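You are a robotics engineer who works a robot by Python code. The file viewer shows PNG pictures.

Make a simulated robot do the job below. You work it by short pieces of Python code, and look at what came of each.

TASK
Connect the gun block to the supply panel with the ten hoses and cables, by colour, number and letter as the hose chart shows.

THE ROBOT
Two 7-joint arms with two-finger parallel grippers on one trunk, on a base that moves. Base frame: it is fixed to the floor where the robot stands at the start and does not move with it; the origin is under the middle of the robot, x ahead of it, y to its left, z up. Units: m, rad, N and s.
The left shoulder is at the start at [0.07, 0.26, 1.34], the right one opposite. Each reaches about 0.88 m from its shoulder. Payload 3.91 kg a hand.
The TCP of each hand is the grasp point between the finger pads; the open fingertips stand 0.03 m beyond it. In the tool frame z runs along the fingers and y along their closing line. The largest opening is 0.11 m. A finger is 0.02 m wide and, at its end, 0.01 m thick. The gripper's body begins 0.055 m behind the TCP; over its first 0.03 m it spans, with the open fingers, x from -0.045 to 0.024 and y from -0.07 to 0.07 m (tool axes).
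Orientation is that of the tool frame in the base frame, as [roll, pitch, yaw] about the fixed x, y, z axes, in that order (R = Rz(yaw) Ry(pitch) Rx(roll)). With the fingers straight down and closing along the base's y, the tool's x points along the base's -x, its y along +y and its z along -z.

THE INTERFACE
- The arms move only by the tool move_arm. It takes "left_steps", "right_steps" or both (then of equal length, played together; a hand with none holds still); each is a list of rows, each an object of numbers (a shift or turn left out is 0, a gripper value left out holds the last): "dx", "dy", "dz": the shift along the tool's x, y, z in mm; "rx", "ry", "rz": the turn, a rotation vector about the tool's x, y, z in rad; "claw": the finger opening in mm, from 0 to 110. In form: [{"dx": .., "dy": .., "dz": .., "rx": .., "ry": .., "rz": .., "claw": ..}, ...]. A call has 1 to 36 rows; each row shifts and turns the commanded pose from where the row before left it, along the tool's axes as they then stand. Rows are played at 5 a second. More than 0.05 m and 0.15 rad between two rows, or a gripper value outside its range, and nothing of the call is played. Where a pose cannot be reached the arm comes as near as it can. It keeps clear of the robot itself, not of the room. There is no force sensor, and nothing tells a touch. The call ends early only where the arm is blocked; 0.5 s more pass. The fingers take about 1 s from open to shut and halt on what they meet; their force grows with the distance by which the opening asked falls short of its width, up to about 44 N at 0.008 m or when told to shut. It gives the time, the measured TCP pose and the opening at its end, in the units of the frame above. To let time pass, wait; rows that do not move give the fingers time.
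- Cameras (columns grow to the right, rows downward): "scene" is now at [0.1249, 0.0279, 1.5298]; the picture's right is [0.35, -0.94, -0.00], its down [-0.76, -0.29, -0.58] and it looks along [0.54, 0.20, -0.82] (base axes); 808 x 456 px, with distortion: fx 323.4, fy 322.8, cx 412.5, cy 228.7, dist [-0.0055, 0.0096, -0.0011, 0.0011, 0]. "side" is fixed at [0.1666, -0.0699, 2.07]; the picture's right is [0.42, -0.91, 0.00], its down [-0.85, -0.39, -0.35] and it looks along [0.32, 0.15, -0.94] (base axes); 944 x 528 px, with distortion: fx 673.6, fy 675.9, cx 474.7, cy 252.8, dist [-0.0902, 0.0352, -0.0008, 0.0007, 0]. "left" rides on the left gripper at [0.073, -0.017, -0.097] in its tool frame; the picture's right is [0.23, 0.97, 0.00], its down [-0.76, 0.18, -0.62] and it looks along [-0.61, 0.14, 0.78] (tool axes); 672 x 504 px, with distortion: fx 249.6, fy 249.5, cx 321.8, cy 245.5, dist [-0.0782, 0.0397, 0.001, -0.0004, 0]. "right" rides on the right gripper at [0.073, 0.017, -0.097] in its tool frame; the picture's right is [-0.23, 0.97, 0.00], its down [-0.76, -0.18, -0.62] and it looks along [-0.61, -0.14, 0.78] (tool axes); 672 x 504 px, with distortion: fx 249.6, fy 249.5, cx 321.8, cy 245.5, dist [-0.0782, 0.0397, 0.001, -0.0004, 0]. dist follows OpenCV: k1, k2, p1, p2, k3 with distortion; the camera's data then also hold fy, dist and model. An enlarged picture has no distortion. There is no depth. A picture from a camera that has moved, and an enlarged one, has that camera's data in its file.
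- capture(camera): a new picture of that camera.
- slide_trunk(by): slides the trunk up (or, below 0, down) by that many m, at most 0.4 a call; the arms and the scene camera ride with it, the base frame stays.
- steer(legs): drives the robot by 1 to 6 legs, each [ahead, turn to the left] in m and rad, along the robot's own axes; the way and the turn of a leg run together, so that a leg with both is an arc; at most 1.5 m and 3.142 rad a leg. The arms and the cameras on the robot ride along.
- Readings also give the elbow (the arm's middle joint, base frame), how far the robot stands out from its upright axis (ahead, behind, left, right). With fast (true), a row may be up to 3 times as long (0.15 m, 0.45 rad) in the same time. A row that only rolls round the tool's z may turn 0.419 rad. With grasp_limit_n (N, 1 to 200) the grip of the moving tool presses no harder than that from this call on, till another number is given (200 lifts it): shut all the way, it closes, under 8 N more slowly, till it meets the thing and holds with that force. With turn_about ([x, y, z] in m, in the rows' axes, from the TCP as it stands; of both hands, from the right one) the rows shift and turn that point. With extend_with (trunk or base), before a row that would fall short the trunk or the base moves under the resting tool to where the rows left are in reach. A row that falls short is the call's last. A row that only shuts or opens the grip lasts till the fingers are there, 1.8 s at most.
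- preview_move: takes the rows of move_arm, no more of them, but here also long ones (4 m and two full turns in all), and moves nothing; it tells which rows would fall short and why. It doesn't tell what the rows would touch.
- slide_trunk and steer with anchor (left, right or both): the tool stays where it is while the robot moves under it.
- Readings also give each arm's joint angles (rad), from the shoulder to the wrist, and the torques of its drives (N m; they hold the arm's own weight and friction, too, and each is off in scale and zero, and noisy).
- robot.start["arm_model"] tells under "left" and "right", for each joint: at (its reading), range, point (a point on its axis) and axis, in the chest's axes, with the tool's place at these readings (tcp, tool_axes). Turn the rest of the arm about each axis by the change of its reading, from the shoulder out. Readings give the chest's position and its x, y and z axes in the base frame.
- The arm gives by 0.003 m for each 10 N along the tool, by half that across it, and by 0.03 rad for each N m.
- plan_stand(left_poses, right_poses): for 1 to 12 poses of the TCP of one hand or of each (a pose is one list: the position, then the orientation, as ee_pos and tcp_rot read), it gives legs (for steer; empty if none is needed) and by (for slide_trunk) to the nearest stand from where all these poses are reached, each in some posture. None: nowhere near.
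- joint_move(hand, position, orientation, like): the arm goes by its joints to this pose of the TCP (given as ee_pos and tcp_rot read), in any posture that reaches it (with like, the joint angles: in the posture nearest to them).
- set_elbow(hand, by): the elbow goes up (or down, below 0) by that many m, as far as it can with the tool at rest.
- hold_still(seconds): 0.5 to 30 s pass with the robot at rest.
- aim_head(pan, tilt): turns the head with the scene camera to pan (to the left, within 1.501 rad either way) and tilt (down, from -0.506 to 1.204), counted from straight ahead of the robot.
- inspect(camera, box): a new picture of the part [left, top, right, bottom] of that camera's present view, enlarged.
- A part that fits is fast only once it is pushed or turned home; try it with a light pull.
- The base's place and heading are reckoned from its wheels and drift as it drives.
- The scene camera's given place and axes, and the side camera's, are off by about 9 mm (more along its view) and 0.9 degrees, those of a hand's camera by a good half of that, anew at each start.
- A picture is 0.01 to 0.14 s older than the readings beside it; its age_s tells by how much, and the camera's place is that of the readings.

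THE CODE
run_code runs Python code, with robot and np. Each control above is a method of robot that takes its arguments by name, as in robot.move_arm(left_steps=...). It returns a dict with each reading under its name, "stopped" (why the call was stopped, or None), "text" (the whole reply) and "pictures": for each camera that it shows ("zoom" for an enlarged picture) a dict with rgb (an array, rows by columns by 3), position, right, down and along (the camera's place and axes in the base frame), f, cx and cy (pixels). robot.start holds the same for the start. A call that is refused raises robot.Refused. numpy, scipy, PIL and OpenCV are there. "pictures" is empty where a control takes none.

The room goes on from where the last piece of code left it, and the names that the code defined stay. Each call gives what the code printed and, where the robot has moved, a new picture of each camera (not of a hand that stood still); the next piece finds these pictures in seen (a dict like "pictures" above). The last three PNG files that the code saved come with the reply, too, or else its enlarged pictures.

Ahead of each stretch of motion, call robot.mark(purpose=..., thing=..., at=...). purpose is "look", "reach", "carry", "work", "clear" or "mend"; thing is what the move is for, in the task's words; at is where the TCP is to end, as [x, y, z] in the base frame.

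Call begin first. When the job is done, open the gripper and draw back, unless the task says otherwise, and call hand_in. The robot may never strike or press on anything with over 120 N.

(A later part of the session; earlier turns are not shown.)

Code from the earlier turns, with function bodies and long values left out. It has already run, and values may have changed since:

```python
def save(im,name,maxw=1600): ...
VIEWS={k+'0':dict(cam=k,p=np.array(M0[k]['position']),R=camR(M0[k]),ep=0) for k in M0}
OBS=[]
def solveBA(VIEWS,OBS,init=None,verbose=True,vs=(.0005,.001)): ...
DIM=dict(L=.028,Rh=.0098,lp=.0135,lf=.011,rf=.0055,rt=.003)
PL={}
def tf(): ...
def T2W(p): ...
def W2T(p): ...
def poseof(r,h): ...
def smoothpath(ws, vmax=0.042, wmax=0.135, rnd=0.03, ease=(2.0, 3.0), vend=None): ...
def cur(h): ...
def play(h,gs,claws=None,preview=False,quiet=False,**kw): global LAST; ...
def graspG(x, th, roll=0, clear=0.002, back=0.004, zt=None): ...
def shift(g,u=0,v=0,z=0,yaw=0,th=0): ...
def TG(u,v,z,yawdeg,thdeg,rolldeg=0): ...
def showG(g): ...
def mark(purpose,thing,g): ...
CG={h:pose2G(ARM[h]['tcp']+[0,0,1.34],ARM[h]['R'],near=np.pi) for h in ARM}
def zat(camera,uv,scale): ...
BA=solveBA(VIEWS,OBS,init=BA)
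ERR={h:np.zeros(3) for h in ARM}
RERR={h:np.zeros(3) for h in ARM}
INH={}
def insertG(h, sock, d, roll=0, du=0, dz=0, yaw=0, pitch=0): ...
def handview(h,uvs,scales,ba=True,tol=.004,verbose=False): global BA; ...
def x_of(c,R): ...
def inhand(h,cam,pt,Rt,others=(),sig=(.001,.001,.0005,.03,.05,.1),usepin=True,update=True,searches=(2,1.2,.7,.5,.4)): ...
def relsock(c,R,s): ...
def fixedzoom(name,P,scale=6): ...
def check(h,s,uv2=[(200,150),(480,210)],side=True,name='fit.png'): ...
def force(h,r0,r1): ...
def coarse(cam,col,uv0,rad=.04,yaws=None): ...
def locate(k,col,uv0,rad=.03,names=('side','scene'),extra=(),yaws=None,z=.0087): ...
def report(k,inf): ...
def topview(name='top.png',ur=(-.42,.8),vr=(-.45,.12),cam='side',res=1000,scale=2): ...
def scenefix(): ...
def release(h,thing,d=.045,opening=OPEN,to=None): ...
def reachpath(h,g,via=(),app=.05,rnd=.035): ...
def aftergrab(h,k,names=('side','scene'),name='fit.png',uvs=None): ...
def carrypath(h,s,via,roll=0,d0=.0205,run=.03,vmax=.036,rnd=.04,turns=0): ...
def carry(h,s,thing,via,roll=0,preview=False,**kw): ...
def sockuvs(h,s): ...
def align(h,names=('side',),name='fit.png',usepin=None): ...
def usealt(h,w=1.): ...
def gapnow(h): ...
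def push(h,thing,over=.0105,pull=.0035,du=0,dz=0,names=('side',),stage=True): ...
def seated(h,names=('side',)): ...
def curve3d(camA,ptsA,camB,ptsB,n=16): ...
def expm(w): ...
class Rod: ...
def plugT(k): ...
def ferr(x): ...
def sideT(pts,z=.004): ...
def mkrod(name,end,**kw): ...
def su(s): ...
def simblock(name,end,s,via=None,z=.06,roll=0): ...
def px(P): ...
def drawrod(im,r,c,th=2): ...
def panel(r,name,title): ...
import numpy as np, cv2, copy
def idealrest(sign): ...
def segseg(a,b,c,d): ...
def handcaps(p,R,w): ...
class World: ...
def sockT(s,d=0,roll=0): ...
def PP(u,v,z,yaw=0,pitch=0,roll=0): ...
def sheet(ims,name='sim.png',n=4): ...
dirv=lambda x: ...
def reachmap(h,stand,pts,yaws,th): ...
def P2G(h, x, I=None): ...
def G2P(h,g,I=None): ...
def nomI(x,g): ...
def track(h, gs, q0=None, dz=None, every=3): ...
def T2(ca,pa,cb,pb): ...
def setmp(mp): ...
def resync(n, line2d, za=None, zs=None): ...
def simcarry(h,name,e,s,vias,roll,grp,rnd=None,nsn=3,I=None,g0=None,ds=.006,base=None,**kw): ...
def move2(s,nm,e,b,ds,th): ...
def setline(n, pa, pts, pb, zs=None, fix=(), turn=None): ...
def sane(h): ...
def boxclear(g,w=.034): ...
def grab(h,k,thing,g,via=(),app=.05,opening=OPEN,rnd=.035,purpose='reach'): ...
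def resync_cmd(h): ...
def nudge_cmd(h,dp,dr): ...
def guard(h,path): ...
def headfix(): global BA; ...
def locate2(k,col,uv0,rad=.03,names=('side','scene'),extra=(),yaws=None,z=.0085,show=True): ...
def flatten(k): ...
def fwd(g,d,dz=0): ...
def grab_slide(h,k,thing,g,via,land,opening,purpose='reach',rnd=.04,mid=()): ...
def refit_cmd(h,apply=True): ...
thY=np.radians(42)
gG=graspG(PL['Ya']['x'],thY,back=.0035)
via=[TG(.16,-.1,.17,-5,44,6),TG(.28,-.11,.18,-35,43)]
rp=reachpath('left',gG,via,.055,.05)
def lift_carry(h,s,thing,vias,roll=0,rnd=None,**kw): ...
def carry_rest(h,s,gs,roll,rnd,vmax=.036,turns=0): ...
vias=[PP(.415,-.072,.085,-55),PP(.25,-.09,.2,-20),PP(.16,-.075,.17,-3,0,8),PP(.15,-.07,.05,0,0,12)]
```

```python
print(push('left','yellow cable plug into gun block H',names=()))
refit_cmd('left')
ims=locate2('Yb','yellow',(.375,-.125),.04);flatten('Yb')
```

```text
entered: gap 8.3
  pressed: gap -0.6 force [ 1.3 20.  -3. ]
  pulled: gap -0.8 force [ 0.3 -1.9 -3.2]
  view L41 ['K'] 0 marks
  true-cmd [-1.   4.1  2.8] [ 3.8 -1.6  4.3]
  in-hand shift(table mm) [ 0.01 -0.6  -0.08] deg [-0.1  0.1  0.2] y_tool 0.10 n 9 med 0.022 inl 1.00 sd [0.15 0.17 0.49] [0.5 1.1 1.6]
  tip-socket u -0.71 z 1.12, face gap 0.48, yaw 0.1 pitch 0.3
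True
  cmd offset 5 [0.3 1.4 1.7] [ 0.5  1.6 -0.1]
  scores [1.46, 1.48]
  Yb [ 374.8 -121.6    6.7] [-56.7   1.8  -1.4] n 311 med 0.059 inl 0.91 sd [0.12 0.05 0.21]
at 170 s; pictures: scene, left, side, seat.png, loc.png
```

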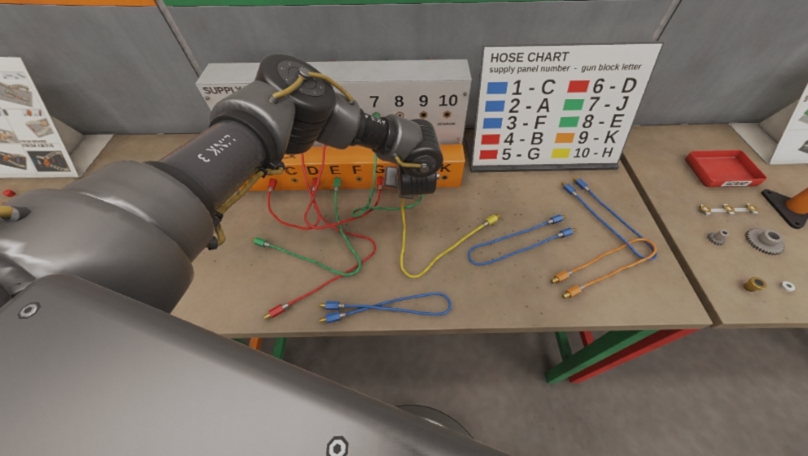

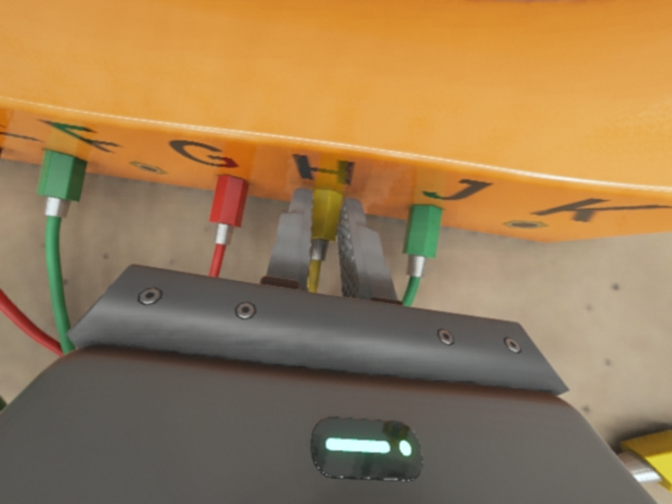

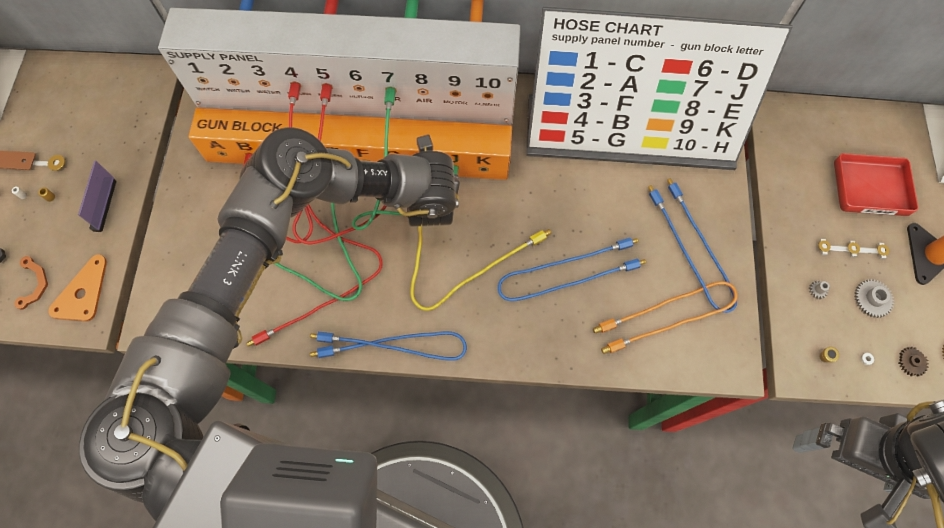

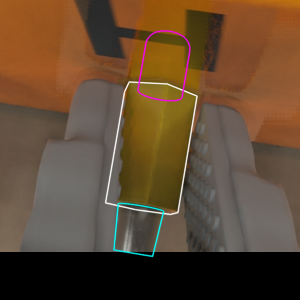

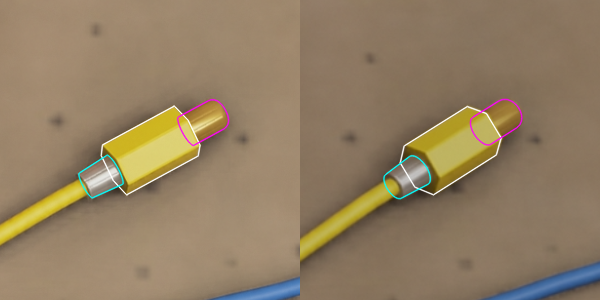

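```python
import inspect as _insp, types
import dis,io
def D_(f):
    b=io.StringIO(); dis.dis(f,file=b); return b.getvalue()
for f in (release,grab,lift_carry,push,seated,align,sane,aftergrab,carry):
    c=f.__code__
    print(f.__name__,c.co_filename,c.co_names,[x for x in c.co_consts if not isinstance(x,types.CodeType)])
topview()
showG(CG['left']); print(PL['Yb'])
```

```text
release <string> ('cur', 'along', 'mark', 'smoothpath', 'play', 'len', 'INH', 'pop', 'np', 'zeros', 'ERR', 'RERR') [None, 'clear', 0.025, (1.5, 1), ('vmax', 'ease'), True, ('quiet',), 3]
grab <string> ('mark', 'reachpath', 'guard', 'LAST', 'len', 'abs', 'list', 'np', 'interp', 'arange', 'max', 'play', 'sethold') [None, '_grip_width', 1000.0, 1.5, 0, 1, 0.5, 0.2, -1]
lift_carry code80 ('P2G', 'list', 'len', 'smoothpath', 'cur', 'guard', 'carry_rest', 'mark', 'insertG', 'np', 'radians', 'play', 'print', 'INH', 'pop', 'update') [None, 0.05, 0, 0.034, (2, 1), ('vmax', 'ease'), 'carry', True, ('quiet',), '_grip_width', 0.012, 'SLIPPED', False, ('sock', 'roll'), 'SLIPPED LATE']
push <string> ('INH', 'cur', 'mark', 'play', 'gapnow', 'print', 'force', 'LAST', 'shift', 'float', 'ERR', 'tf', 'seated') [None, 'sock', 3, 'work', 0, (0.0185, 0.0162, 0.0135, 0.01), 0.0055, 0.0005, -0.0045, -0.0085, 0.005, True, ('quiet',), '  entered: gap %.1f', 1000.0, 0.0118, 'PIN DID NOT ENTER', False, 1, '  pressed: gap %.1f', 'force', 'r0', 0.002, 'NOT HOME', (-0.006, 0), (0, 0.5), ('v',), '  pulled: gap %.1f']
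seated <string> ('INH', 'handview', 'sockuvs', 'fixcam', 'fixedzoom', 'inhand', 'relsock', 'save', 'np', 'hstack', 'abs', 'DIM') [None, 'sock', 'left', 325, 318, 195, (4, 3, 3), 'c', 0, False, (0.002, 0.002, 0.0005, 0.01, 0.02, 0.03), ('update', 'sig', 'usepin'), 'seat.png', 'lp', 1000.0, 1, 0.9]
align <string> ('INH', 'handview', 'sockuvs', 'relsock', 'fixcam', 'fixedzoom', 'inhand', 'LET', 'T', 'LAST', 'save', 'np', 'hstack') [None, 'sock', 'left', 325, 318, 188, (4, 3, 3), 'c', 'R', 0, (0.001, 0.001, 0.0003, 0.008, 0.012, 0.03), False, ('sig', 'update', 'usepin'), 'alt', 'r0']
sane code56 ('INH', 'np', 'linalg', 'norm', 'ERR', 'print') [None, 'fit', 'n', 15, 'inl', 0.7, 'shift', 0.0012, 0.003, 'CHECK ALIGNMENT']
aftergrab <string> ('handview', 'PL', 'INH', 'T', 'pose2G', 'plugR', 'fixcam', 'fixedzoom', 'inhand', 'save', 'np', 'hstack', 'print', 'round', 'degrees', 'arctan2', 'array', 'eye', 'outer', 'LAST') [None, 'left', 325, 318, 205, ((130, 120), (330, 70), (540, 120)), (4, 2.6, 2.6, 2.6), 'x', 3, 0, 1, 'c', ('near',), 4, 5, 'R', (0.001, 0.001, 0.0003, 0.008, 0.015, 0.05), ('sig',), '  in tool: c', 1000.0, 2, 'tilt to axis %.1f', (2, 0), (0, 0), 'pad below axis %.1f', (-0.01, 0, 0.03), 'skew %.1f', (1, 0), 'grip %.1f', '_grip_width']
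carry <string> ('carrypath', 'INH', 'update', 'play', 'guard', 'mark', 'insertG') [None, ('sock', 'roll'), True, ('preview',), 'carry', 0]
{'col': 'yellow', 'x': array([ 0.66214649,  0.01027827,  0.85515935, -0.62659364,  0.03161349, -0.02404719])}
at 170 s; pictures: top.png
```

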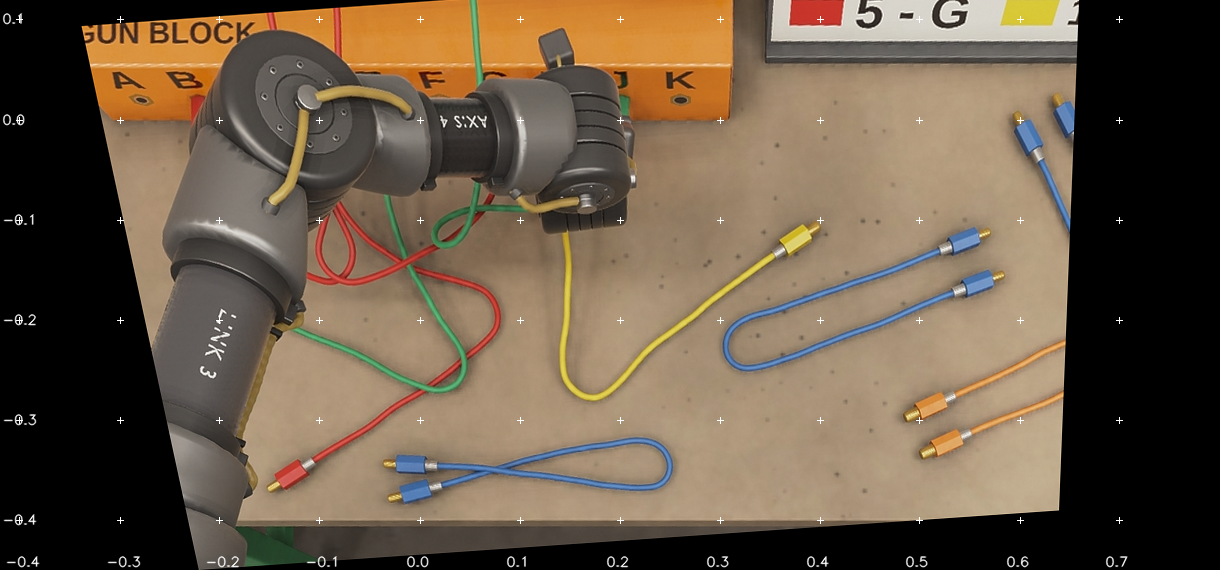

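```python
a=robot.capture(camera='scene')['pictures']['scene']; b=robot.capture(camera='left')['pictures']['left']
save(a['rgb'],'s.png'); save(b['rgb'],'l.png')
print(showG(CG['left']), showG(cur('left')), ERR, INH['left'].keys())
print(D_(graspG)[:200])
```

```text
(array([150.4, -31.8,  64.7]), array([-0.5, 41.4, 12.1])) (array([150.4, -31.8,  64.7]), array([-0.5, 41.4, 12.1])) {'left': array([0.00342509, 0.00239609, 0.00280742]), 'right': array([0., 0., 0.])} dict_keys(['k', 'col', 'c', 'R', 'th', 'fit', 'shift', 'sock', 'roll', 'alt', 'r0'])
 59           RESUME                   0

 61           LOAD_FAST                5 (zt)
              POP_JUMP_IF_NOT_NONE    12 (to L1)
              LOAD_GLOBAL              0 (BA)
              LOA
at 170 s; pictures: s.png, l.png
```

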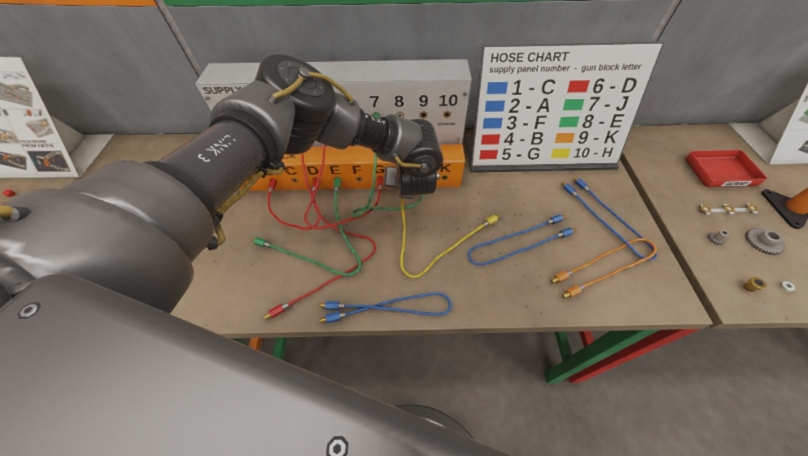

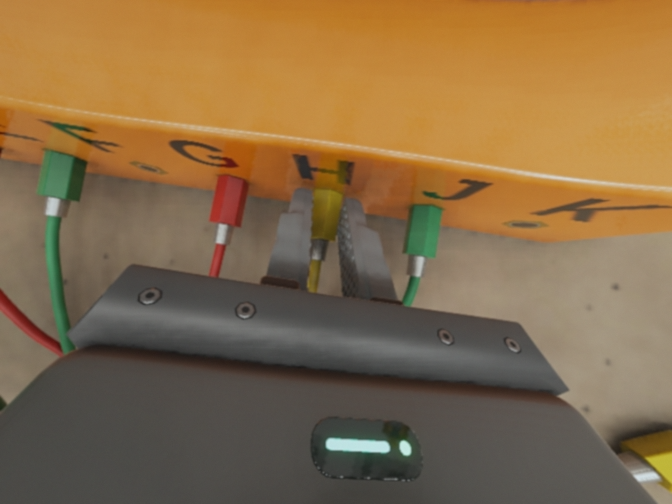

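```python
release('left','yellow cable end in H',d=.045,opening=32)
refit_cmd('left')
b=robot.capture(camera='left')['pictures']['left']
z=zat('left',(330,200),3)
save(z['rgb'],'l.png')
print(showG(CG['left']))
```

```text
cmd offset 6 [-0.2 -0.  -0.1] [ 1.  -0.7  0.6]
(array([157. , -61.6,  97.5]), array([-0.4, 41.4, 12.1]))
at 172 s; pictures: scene, left, side, l.png
```

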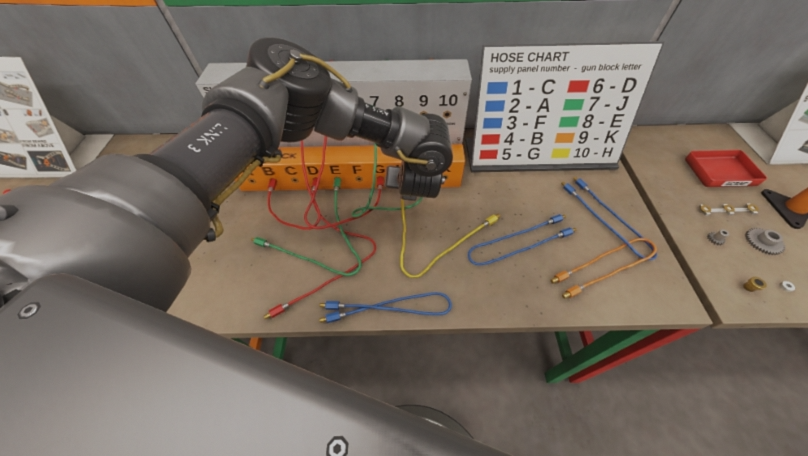

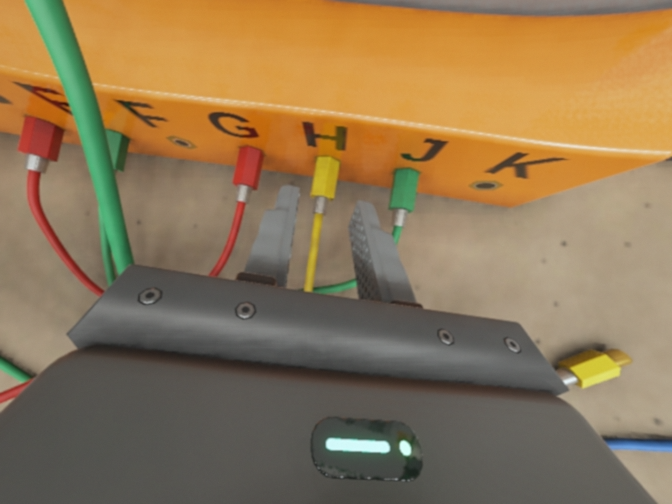

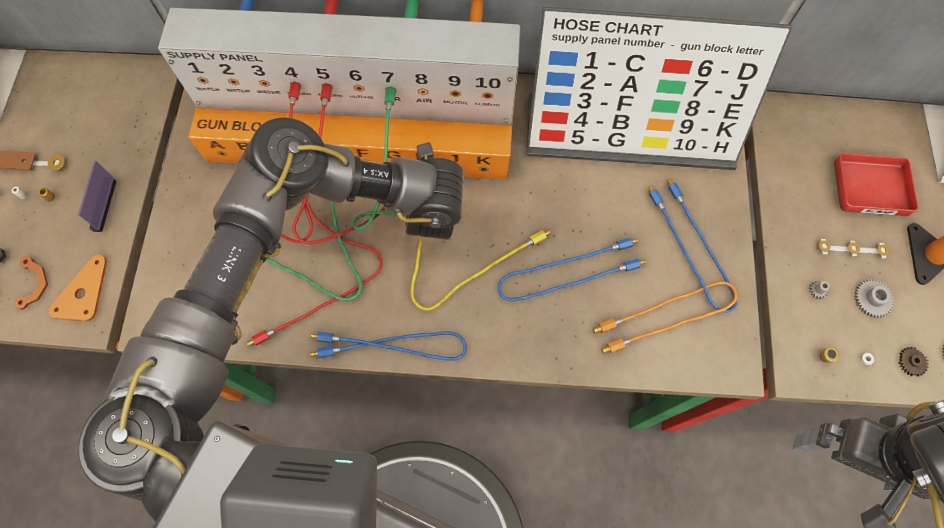

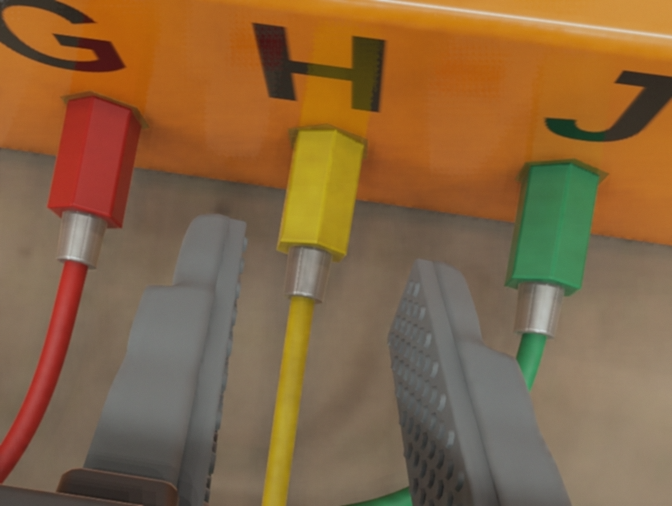

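```python
locate2('Yb','yellow',(0.3748,-0.1216),0.02)
x=PL['Yb']['x'].copy(); print(W2T(x[:3])*1000)
```

```text
scores [1.45, 1.48]
  Yb [ 374.8 -121.5    6.4] [-56.9   2.3  -1.5] n 309 med 0.056 inl 0.88 sd [0.11 0.05 0.22]
[ 374.80679034 -121.48330905    6.36638988]
at 172 s; pictures: loc.png
```

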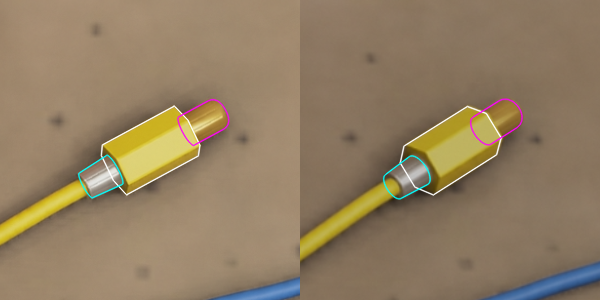

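```python
locate2('B2a','blue',(0.543,-0.123),0.015,show=False)
locate2('B2b','blue',(0.559,-0.164),0.015,show=False)
locate2('B1a','blue',(-0.008,-0.340),0.012,show=False)
locate2('Oa','orange',(0.510,-0.288),0.012,show=False)
for k in ('B2a','B2b','B1a','Oa'): print(k,W2T(PL[k]['x'][:3])*1000)
```

```text
scores [1.61, 1.57]
  B2a [ 542.6 -122.9    7.7] [-68.9   0.5  -0.3] n 309 med 0.038 inl 0.96 sd [0.09 0.04 0.13]
  scores [1.61, 1.58]
  B2b [ 556.4 -164.9    7.3] [-70.1   0.9  -0.8] n 305 med 0.055 inl 0.95 sd [0.1  0.04 0.16]
  scores [1.59, 1.62]
  B1a [  -7.5 -345.2    6.8] [87.6  0.2  1.4] n 308 med 0.038 inl 0.98 sd [0.04 0.07 0.17]
  scores [1.24, 1.24]
  Oa [ 509.7 -287.2    7.6] [114.7  -0.4   0.2] n 311 med 0.076 inl 0.98 sd [0.09 0.04 0.19]
B2a [ 542.56810991 -122.9299389     7.6855138 ]
B2b [ 556.3603882  -164.92697739    7.33921542]
B1a [  -7.5109067  -345.17434052    6.76903325]
Oa [ 509.7486035  -287.16485179    7.61234288]
at 172 s; pictures: 480_zoom.png, 481_zoom.png, 483_zoom.png
```

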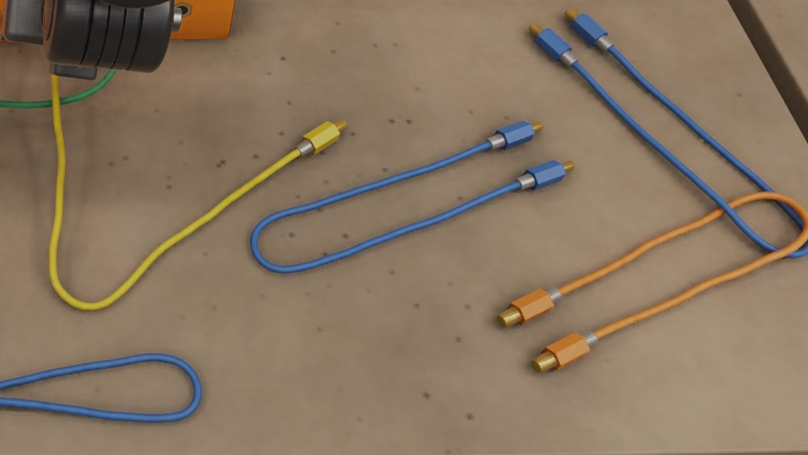

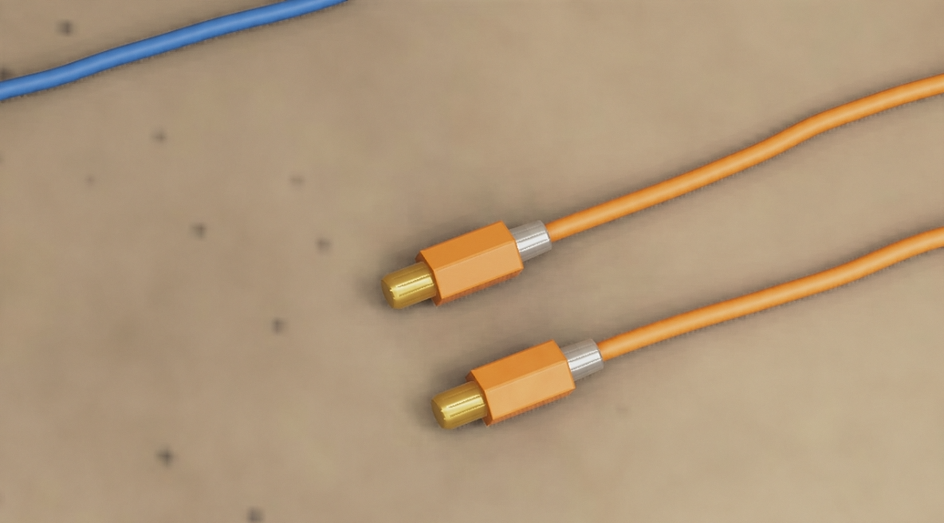

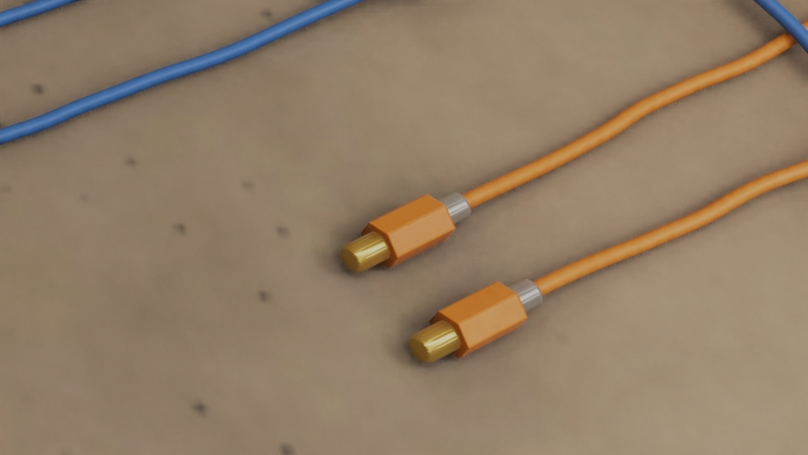

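```python
x=PL['Yb']['x']; x[:3]=T2W([0.3748-.0006,-0.1216+.0009,0.0083]); x[4]=0
print(DIM)
gG=graspG(x,np.radians(42)); print(showG(gG))
via=[TG(0.20,-0.10,0.135,-12,42,6),TG(0.29,-0.16,0.10,-48,42)]
p=reachpath('left',gG,via,app=.055,rnd=.05)
print(len(p)); print(track('left',p))
for g in p: print(showG(g))
```

```text
{'L': 0.0279, 'Rh': 0.00943, 'lp': 0.0145, 'lf': 0.011, 'rf': 0.0055, 'rt': 0.003}
(array([ 359.5, -130.2,   30.6]), array([-56.9,  42. ,   0. ]))
12
  margins 5:0.25 3:0.51 3:0.45 3:0.46 3:0.51
[ 1.2645895   0.19406056 -2.05224415  1.24036387 -0.26067804 -0.39018605 -1.3049618 ]
(array([165.2, -69. , 104.7]), array([-2.6, 41.5, 10.9]))
(array([189.1, -89.7, 122.2]), array([-9.4, 41.8,  7.7]))
(array([ 210.8, -106.7,  128.4]), array([-16.6,  42. ,   5.4]))
(array([ 229.8, -119.9,  123.4]), array([-23.9,  42. ,   4. ]))
(array([ 248.3, -132.2,  116.2]), array([-31.3,  42. ,   2.8]))
(array([ 266.9, -144.6,  109. ]), array([-38.7,  42. ,   1.5]))
(array([ 287.1, -154.4,   99.7]), array([-46.2,  42. ,   0.5]))
(array([ 314.3, -153.8,   81.8]), array([-53.5,  42. ,   0. ]))
(array([ 335.8, -144.6,   60.5]), array([-56.3,  42. ,   0. ]))
(array([ 349.3, -136.8,   44. ]), array([-56.9,  42. ,   0. ]))
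(array([ 357. , -131.9,   34. ]), array([-56.9,  42. ,   0. ]))
(array([ 359.5, -130.2,   30.6]), array([-56.9,  42. ,   0. ]))
at 172 s; pictures: none, as the robot has not moved
```

```python
grab('left','Yb','yellow cable, free plug',gG,via=via,app=.055,rnd=.05,opening=32)
aftergrab('left','Yb')
```

```text
margins 5:0.25 3:0.51 3:0.45 3:0.46 3:0.51
left t=175.1 stopped None err(table mm) [-0.8  0.7 -0.4] rot mrad [-1.6  0.2 -0.9] grip 17.4 q [ 1.31  0.17 -2.14  1.24 -0.23 -0.37 -1.23]
  view L48 [] 4 marks
  true-cmd [-1.6  0.1 -0.4] [-1.1  0.3 -2.1]
  in-hand shift(table mm) [-0.06 -0.19 -0.13] deg [-0.2  0.2 -1.2] y_tool 0.12 n 147 med 0.071 inl 0.85 sd [0.08 0.09 0.19] [0.3 0.4 1.3]
  in tool: c [-0.84  0.12 28.82] tilt to axis 41.8 pad below axis 7.0 skew 0.2 grip 17.4
at 175 s; pictures: scene, left, side, fit.png
```

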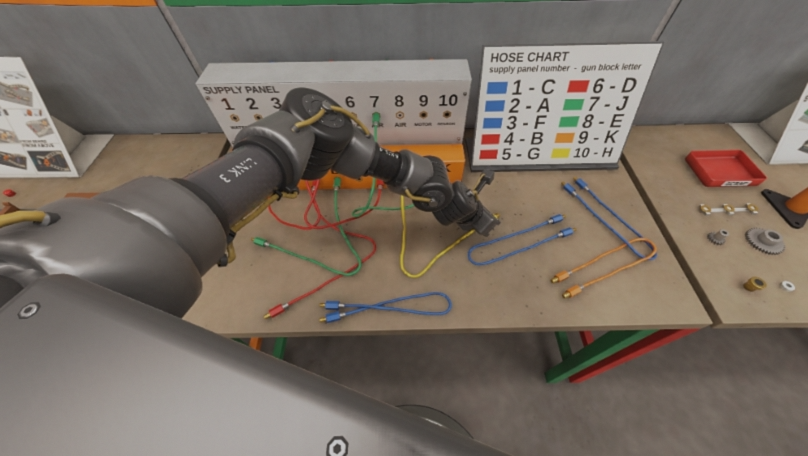

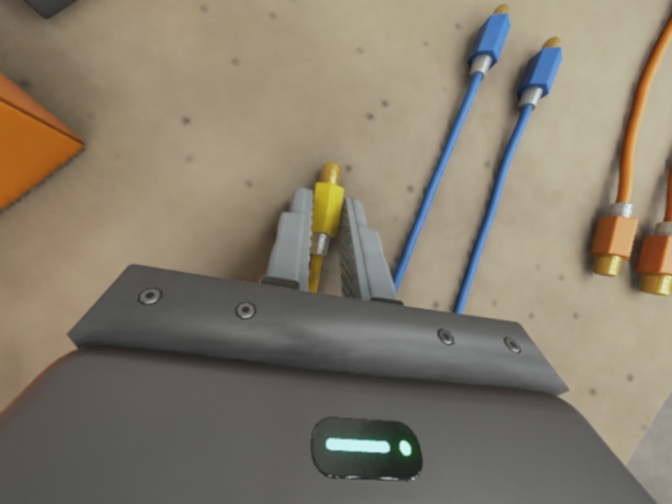

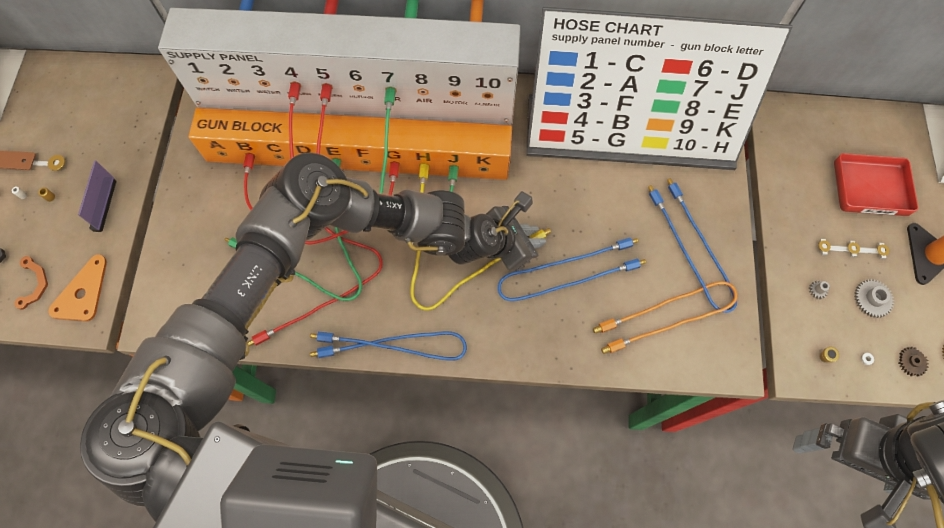

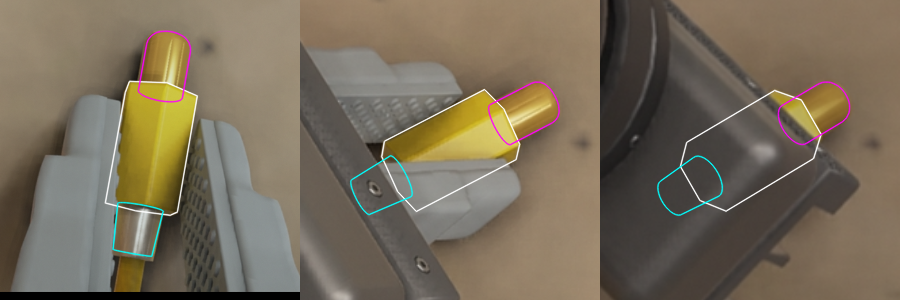

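```python
ok=lift_carry('left','10','yellow cable to panel socket 10',[PP(0.368,-0.123,0.078,-52),PP(0.31,-0.10,0.18,-22),PP(0.266,-0.05,0.208,-2)],0,[.04,.06,.04])
print(ok)
if ok is not False: align('left')
```

```text
margins 3:0.49 3:0.61 5:0.63 5:0.16 5:0.21 5:0.34 5:0.33
left t=179.3 stopped None err(table mm) [-3.1 -0.6  2.3] rot mrad [-2.  -1.2  1.1] grip 17.4 q [ 1.61  0.13 -1.97  1.08 -1.07 -0.48 -0.25]
True
  view L49 ['10', '8', '9'] 0 marks
  true-cmd [-2.8 -0.8  1.5] [-2.4 -1.5  0.4]
  tip-socket u -2.77 z 1.36, face gap 21.38, yaw 0.0 pitch -0.1
  in-hand shift(table mm) [-0.03 -0.25  0.07] deg [0.1 0.6 0.2] y_tool 0.09 n 85 med 0.089 inl 0.85 sd [0.14 0.11 0.27] [0.3 0.5 1.2]
  tip-socket u -2.87 z 1.74, face gap 21.63, yaw 0.2 pitch 0.5
at 179 s; pictures: scene, left, side, fit.png
```

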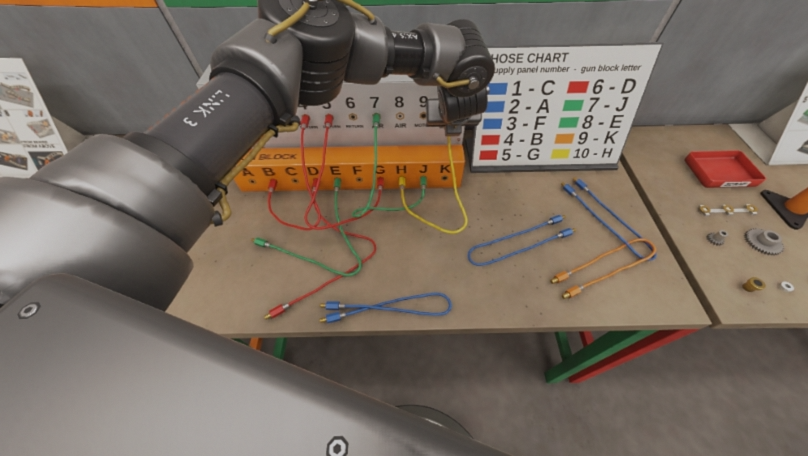

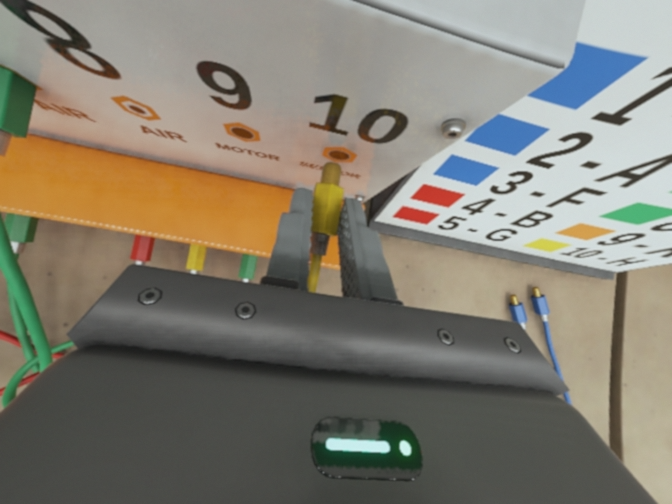

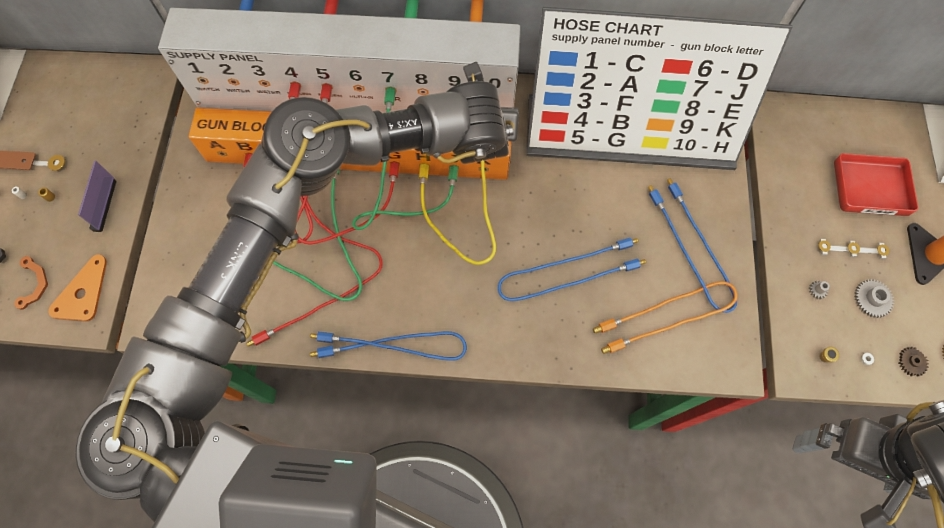

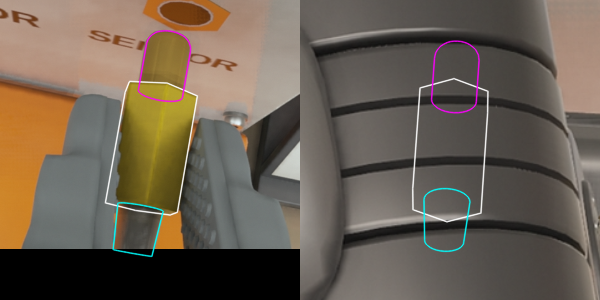

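```python
print(sane('left'))
if sane('left'):
    usealt('left',.5); print(push('left','yellow cable into panel socket 10',names=()))
```

```text
CHECK ALIGNMENT
False
CHECK ALIGNMENT
at 179 s; pictures: none, as the robot has not moved
```

```python
refit_cmd('left',apply=False)
print(ERR['left']*1000, INH['left']['fit'])
usealt('left',.5); print(push('left','yellow cable into panel socket 10',names=()))
```

```text
cmd offset 9 [-0.6  0.4 -0.1] [ 0.1 -0.4  0.3]
[-1.74869621  2.36788559  1.4713428 ] {'n': 85, 'med': 0.08948647678546019, 'inl': 0.8470588235294118, 'sd': array([0.0001363 , 0.00010907, 0.00026899, 0.00536883, 0.00830076, 0.02164125]), 'un': (array([0.7666053 , 0.17489987, 1.0399547 ]), array([[ 0.93349036, -0.35831308, -0.01440445],
       [ 0.35850114,  0.9334283 ,  0.01373074],
       [ 0.00852562, -0.01798152,  0.99980197]]), {'L': 0.0279, 'Rh': 0.00943, 'lp': 0.0145, 'lf': 0.011, 'rf': 0.0055, 'rt': 0.003}, None)}
  entered: gap 13.0
PIN DID NOT ENTER
False
at 181 s; pictures: scene, left, side
```

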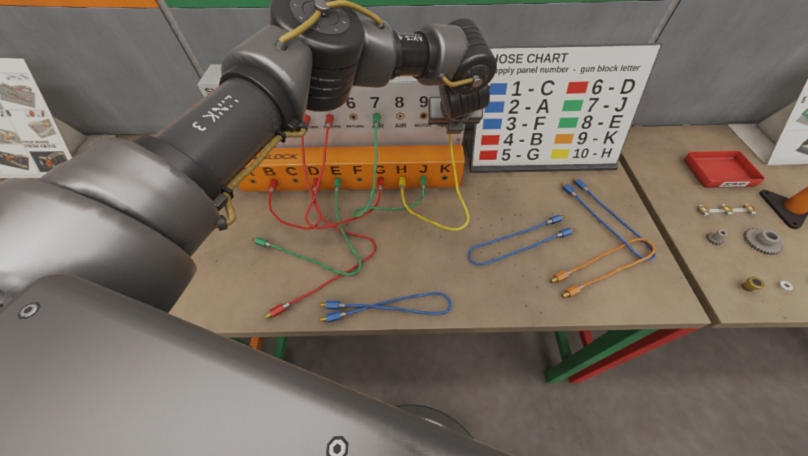

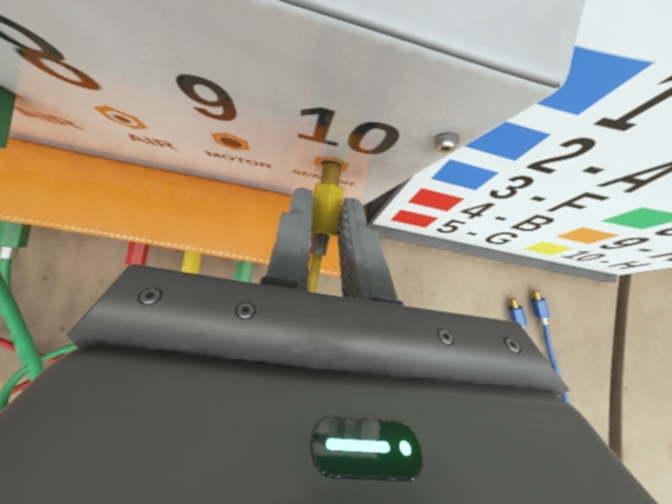

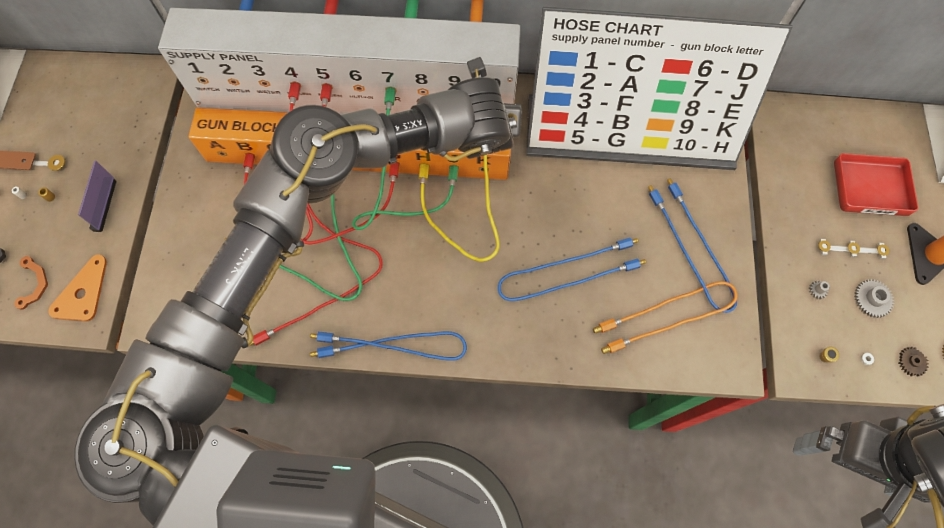

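```python
r=LAST
print(showG(CG['left']))
pm,Rm=poseof(LAST,'left'); print(W2T(pm)*1000)
E0=ERR['left'].copy()
align('left',names=())
z=zat('left',(331,175),8); save(z['rgb'],'z.png')
```

```text
(array([263.7,  33.6, 210.7]), array([ 0.1, 41.6,  0.1]))
[263.24801918  25.06913975 211.66907992]
  view L50 ['9'] 1 marks
  true-cmd [-1.1 -9.1  0.8] [-13.6   3.    1.1]
  tip-socket u 1.60 z -1.19, face gap 13.60, yaw 0.0 pitch -0.6
  in-hand shift(table mm) [ 0.01 -0.24 -0.04] deg [-0.1 -0.2 -0.2] y_tool 0.11 n 68 med 0.060 inl 0.93 sd [0.12 0.11 0.27] [0.3 0.5 1.2]
  tip-socket u 1.67 z -1.35, face gap 13.84, yaw -0.1 pitch -0.9
at 181 s; pictures: fit.png, z.png
```

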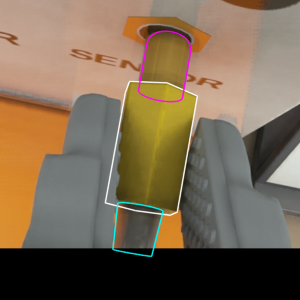

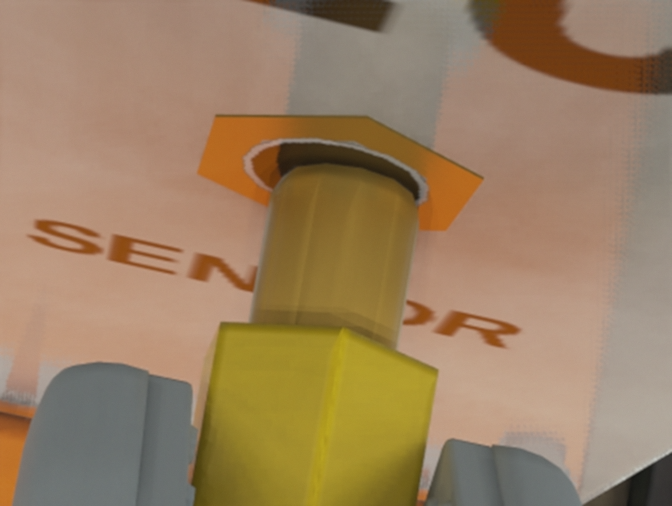

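```python
o,Rt_=tf() if isinstance(tf(),tuple) and len(tf())==2 else (None,None)
print(type(tf()), tf())
```

```text
<class 'tuple'> (array([0.64249145, 0.40389713, 0.84843536]), array([[ 0.3559041 ,  0.93452248,  0.        ],
       [-0.93452248,  0.3559041 ,  0.        ],
       [ 0.        ,  0.        ,  1.        ]]))
at 181 s; pictures: none, as the robot has not moved
```

```python
print(BA['g']); print([k for k in BA.keys()][:80])
print(D_(tf))
print(len(VIEWS), len(OBS), list(VIEWS)[-3:], OBS[-6:])
```

```text
[ 0.64249145  0.40389713  0.36388134  0.05800162  0.89049552  1.03846168  0.07008538 -0.00004475  0.84843536]
['g', ('m', 'scene'), ('m', 'side'), ('m', 'left'), ('m', 'right'), ('v', 'scene0'), ('v', 'left0'), ('v', 'right0'), ('v', 'L1'), ('v', 'scene1'), ('v', 'L2'), ('v', 'L3'), ('v', 'L4'), ('v', 'L5'), ('v', 'L6'), ('v', 'L7'), ('v', 'L8'), ('v', 'L9'), ('v', 'L11'), ('v', 'L12'), ('v', 'L14'), ('v', 'L15'), ('v', 'L16'), ('v', 'L17'), ('v', 'L18'), ('v', 'L19'), ('v', 'L20'), ('v', 'S22'), ('v', 'L23'), ('v', 'S26'), ('v', 'L27'), ('v', 'L28'), ('v', 'L29'), ('v', 'S30'), ('v', 'L31'), ('v', 'L32'), ('v', 'L33'), ('v', 'S34'), ('v', 'L35'), ('v', 'L36'), ('v', 'L37'), ('v', 'S38'), ('v', 'L39'), ('v', 'L40'), ('v', 'L41'), ('v', 'S42'), ('v', 'S43'), ('v', 'S44'), ('v', 'S45'), ('v', 'S46'), ('v', 'S47'), ('v', 'L48'), ('v', 'L49'), ('v', 'L50'), 'k100', 'k102', 'k103', 'k104', 'k105', 'k106', 'k107', 'k108', 'k109', 'k110', 'k111', 'k112', 'k113', 'k114', 'k115', 'k116', 'k117', 'k118', 'k119', 'k120', 'k122', 'k123', 'k125', 'k127', 'k130', 'k131']
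  2           RESUME                   0

  3           LOAD_GLOBAL              0 (BA)
              LOAD_CONST               1 ('g')
              BINARY_SUBSCR
              STORE_FAST               0 (g)
              LOAD_GLOBAL              2 (np)
              LOAD_ATTR                5 (array + NULL|self)
              LOAD_FAST                0 (g)
              LOAD_CONST               2 (0)
              BINARY_SUBSCR
              LOAD_FAST                0 (g)
              LOAD_CONST               3 (1)
              BINARY_SUBSCR
              LOAD_FAST                0 (g)
              LOAD_CONST               4 (8)
              BINARY_SUBSCR
              BUILD_LIST               3
              CALL                     1
              LOAD_GLOBAL              2 (np)
              LOAD_ATTR                5 (array + NULL|self)
              LOAD_GLOBAL              2 (np)
              LOAD_ATTR                7 (sin + NULL|self)
              LOAD_FAST                0 (g)
              LOAD_CONST               5 (2)
              BINARY_SUBSCR
              CALL                     1
              LOAD_GLOBAL              2 (np)
              LOAD_ATTR                9 (cos + NULL|self)
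              LOAD_FAST                0 (g)
              LOAD_CONST               5 (2)
              BINARY_SUBSCR
              CALL                     1
              LOAD_CONST               2 (0)
              BUILD_LIST               3
              LOAD_GLOBAL              2 (np)
              LOAD_ATTR                9 (cos + NULL|self)
              LOAD_FAST                0 (g)
              LOAD_CONST               5 (2)
              BINARY_SUBSCR
              CALL                     1
              UNARY_NEGATIVE
              LOAD_GLOBAL              2 (np)
              LOAD_ATTR                7 (sin + NULL|self)
              LOAD_FAST                0 (g)
              LOAD_CONST               5 (2)
              BINARY_SUBSCR
              CALL                     1
              LOAD_CONST               2 (0)
              BUILD_LIST               3
              BUILD_LIST               0
              LOAD_CONST               6 ((0, 0, 1))
              LIST_EXTEND              1
              BUILD_LIST               3
              CALL                     1
              BUILD_TUPLE              2
              RETURN_VALUE

56 712 ['L48', 'L49', 'L50'] [('L48', 'k122', np.float64(0.43401964397961884), np.float64(-0.8437837257220097), np.float64(0.0011889641152854752)), ('L49', 's_10', np.float64(0.07013686123296292), np.float64(-0.36532100873148765), np.float64(0.000456401656340567)), ('L49', 's_8', np.float64(-0.7683261426410921), np.float64(-0.5683751553230022), np.float64(0.0005656282304601073)), ('L49', 's_9', np.float64(-0.32453397559115765), np.float64(-0.46073563440232096), np.float64(0.0005510145894675458)), ('L50', 's_9', np.float64(-0.3712127945848384), np.float64(-0.4222348320935506), np.float64(0.0005543024740826668)), ('L50',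 'k100', np.float64(0.3392132284415688), np.float64(0.09838545317118111), np.float64(0.0008171874092829372))]
at 181 s; pictures: none, as the robot has not moved
```

```python
import copy
BA_keep=copy.deepcopy(BA)
for drop in (['L50'],['L50','L49'],['L50','L49','L48']):
    V={k:v for k,v in VIEWS.items() if k not in drop}; O=[o for o in OBS if o[0] not in drop]
    r=solveBA(V,O,init=copy.deepcopy(BA_keep),verbose=False)
    b=r if isinstance(r,dict) else r[0]
    print(drop,b['g'],b[('m','left')]*1000)
print(BA['g'],BA[('m','left')]*1000)
for k in ('L41','L48','L49','L50'): print(k,BA[('v',k)]*1000, {a:b for a,b in VIEWS[k].items() if a not in('R','rgb')} if isinstance(VIEWS[k],dict) else VIEWS[k])
```

```text
['L50'] [ 0.64248815  0.40389237  0.36385237  0.0580006   0.89049143  1.03845883  0.07007808 -0.00004412  0.84843088] [-2.10530964  1.30305737 -0.07261272 -0.52766531 -0.45176083  1.93642046]
['L50', 'L49'] [ 0.64250764  0.4038752   0.36375247  0.05800458  0.8904634   1.03845574  0.07005614 -0.00003606  0.84839869] [-2.10773247  1.27594578 -0.05772579 -0.5609347  -0.44510938  2.0171665 ]
['L50', 'L49', 'L48'] [ 0.642497    0.4038679   0.36372205  0.05800623  0.89050047  1.03849402  0.07006292 -0.00003597  0.8484353 ] [-2.11054602  1.29864324 -0.09515992 -0.45252635 -0.43677984  2.01714422]
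[ 0.64249145  0.40389713  0.36388134  0.05800162  0.89049552  1.03846168  0.07008538 -0.00004475  0.84843536] [-2.10854767  1.30651322 -0.07901573 -0.52797925 -0.43892345  1.90695903]
L41 [-0.01702725  0.55300246  0.06023492 -0.31431509 -0.0378879   0.26115433] {'cam': 'left', 'p': array([0.66259853, 0.24323478, 1.03615111]), 'ep': 0}
L48 [ 0.29893517  0.05929485  0.008447   -0.2545236   0.02230964  0.63032908] {'cam': 'left', 'p': array([0.6500061 , 0.04332727, 0.99951119]), 'ep': 0}
L49 [ 0.45071058  0.57880182  0.08004494 -0.36282003  0.15825787  0.25256921] {'cam': 'left', 'p': array([0.73437977, 0.18160542, 1.1829867 ]), 'ep': 0}
L50 [-0.06955979  0.24841304  0.01559283 -0.17384348  0.04256664 -0.0745191 ] {'cam': 'left', 'p': array([0.74554611, 0.17966345, 1.18114581]), 'ep': 0}
at 181 s; pictures: none, as the robot has not moved
```

```python
keys=list(VIEWS)
for n in (5,8,10,14,20,30):
    drop=keys[-n:]
    V={k:v for k,v in VIEWS.items() if k not in drop}; O=[o for o in OBS if o[0] not in drop]
    r=solveBA(V,O,init=copy.deepcopy(BA_keep),verbose=False)
    b=r if isinstance(r,dict) else r[0]
    print(drop[0],b['g'],b[('m','left')]*1000)
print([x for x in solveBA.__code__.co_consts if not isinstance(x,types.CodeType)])
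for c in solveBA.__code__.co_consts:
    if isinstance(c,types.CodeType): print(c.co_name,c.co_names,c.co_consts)
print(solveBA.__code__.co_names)
```

```text
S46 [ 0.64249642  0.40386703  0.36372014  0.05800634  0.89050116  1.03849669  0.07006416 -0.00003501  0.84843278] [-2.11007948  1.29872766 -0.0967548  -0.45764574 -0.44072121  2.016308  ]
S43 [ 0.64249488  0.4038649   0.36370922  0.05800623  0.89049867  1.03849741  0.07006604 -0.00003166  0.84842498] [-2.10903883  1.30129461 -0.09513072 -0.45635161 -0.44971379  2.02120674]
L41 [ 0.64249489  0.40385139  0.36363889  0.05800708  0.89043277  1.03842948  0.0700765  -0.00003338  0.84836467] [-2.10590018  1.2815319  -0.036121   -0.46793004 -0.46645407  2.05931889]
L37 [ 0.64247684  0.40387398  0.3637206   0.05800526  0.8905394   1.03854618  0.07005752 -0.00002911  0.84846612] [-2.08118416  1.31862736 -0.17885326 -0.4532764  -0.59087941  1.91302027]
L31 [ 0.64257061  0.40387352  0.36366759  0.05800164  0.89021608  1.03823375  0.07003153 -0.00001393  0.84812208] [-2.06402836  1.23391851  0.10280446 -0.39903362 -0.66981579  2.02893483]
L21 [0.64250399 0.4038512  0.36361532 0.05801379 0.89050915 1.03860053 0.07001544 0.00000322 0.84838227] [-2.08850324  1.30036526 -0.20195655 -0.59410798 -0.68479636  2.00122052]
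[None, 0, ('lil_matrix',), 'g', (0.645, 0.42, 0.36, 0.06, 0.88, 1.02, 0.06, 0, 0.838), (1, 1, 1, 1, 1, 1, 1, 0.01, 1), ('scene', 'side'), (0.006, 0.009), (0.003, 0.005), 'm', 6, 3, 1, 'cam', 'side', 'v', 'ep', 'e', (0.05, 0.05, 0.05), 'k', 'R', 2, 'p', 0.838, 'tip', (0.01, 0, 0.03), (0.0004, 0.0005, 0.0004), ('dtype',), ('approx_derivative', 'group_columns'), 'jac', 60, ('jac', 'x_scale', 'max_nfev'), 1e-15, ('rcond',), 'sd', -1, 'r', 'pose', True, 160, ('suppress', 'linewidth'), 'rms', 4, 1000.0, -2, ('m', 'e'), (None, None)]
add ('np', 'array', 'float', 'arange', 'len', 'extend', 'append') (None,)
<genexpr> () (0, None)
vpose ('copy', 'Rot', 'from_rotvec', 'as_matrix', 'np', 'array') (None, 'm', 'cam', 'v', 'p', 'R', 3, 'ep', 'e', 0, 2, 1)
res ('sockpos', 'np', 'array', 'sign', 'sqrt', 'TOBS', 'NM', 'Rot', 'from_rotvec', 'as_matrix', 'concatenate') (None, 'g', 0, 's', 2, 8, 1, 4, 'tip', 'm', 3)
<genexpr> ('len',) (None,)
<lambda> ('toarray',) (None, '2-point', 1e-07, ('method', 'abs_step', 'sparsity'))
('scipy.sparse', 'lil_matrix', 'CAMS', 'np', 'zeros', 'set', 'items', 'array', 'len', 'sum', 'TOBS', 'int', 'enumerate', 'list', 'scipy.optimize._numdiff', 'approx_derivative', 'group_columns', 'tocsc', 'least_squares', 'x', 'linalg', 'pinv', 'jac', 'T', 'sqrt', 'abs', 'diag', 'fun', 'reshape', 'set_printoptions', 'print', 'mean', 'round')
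at 181 s; pictures: none, as the robot has not moved
```

```python
g0=cur('left')
g1=shift(g0,u=-.0005,v=-.009,z=.0004); g2=shift(g0,u=-.0017,v=-.0125,z=.0013)
mark('mend','yellow plug off the rim of socket 10',g2)
play('left',[g1,g2,g2])
align('left',names=())
```

```text
left t=181.7 stopped None err(table mm) [-1.4 -1.4  2.9] rot mrad [ 2.  -2.7  3.7] grip 17.4 q [ 1.61  0.12 -1.97  1.04 -1.06 -0.48 -0.27]
  view L51 ['8', '9'] 0 marks
  true-cmd [-1.2 -1.3  1.1] [ 1.3 -2.6  2.7]
  tip-socket u -0.15 z 1.07, face gap 17.92, yaw 0.1 pitch 0.2
  in-hand shift(table mm) [-0.04 -0.08  0.08] deg [0.1 0.7 0.2] y_tool 0.07 n 70 med 0.078 inl 0.94 sd [0.15 0.12 0.28] [0.3 0.5 1.3]
  tip-socket u -0.23 z 1.50, face gap 18.01, yaw 0.2 pitch 0.9
at 182 s; pictures: scene, left, side, fit.png
```

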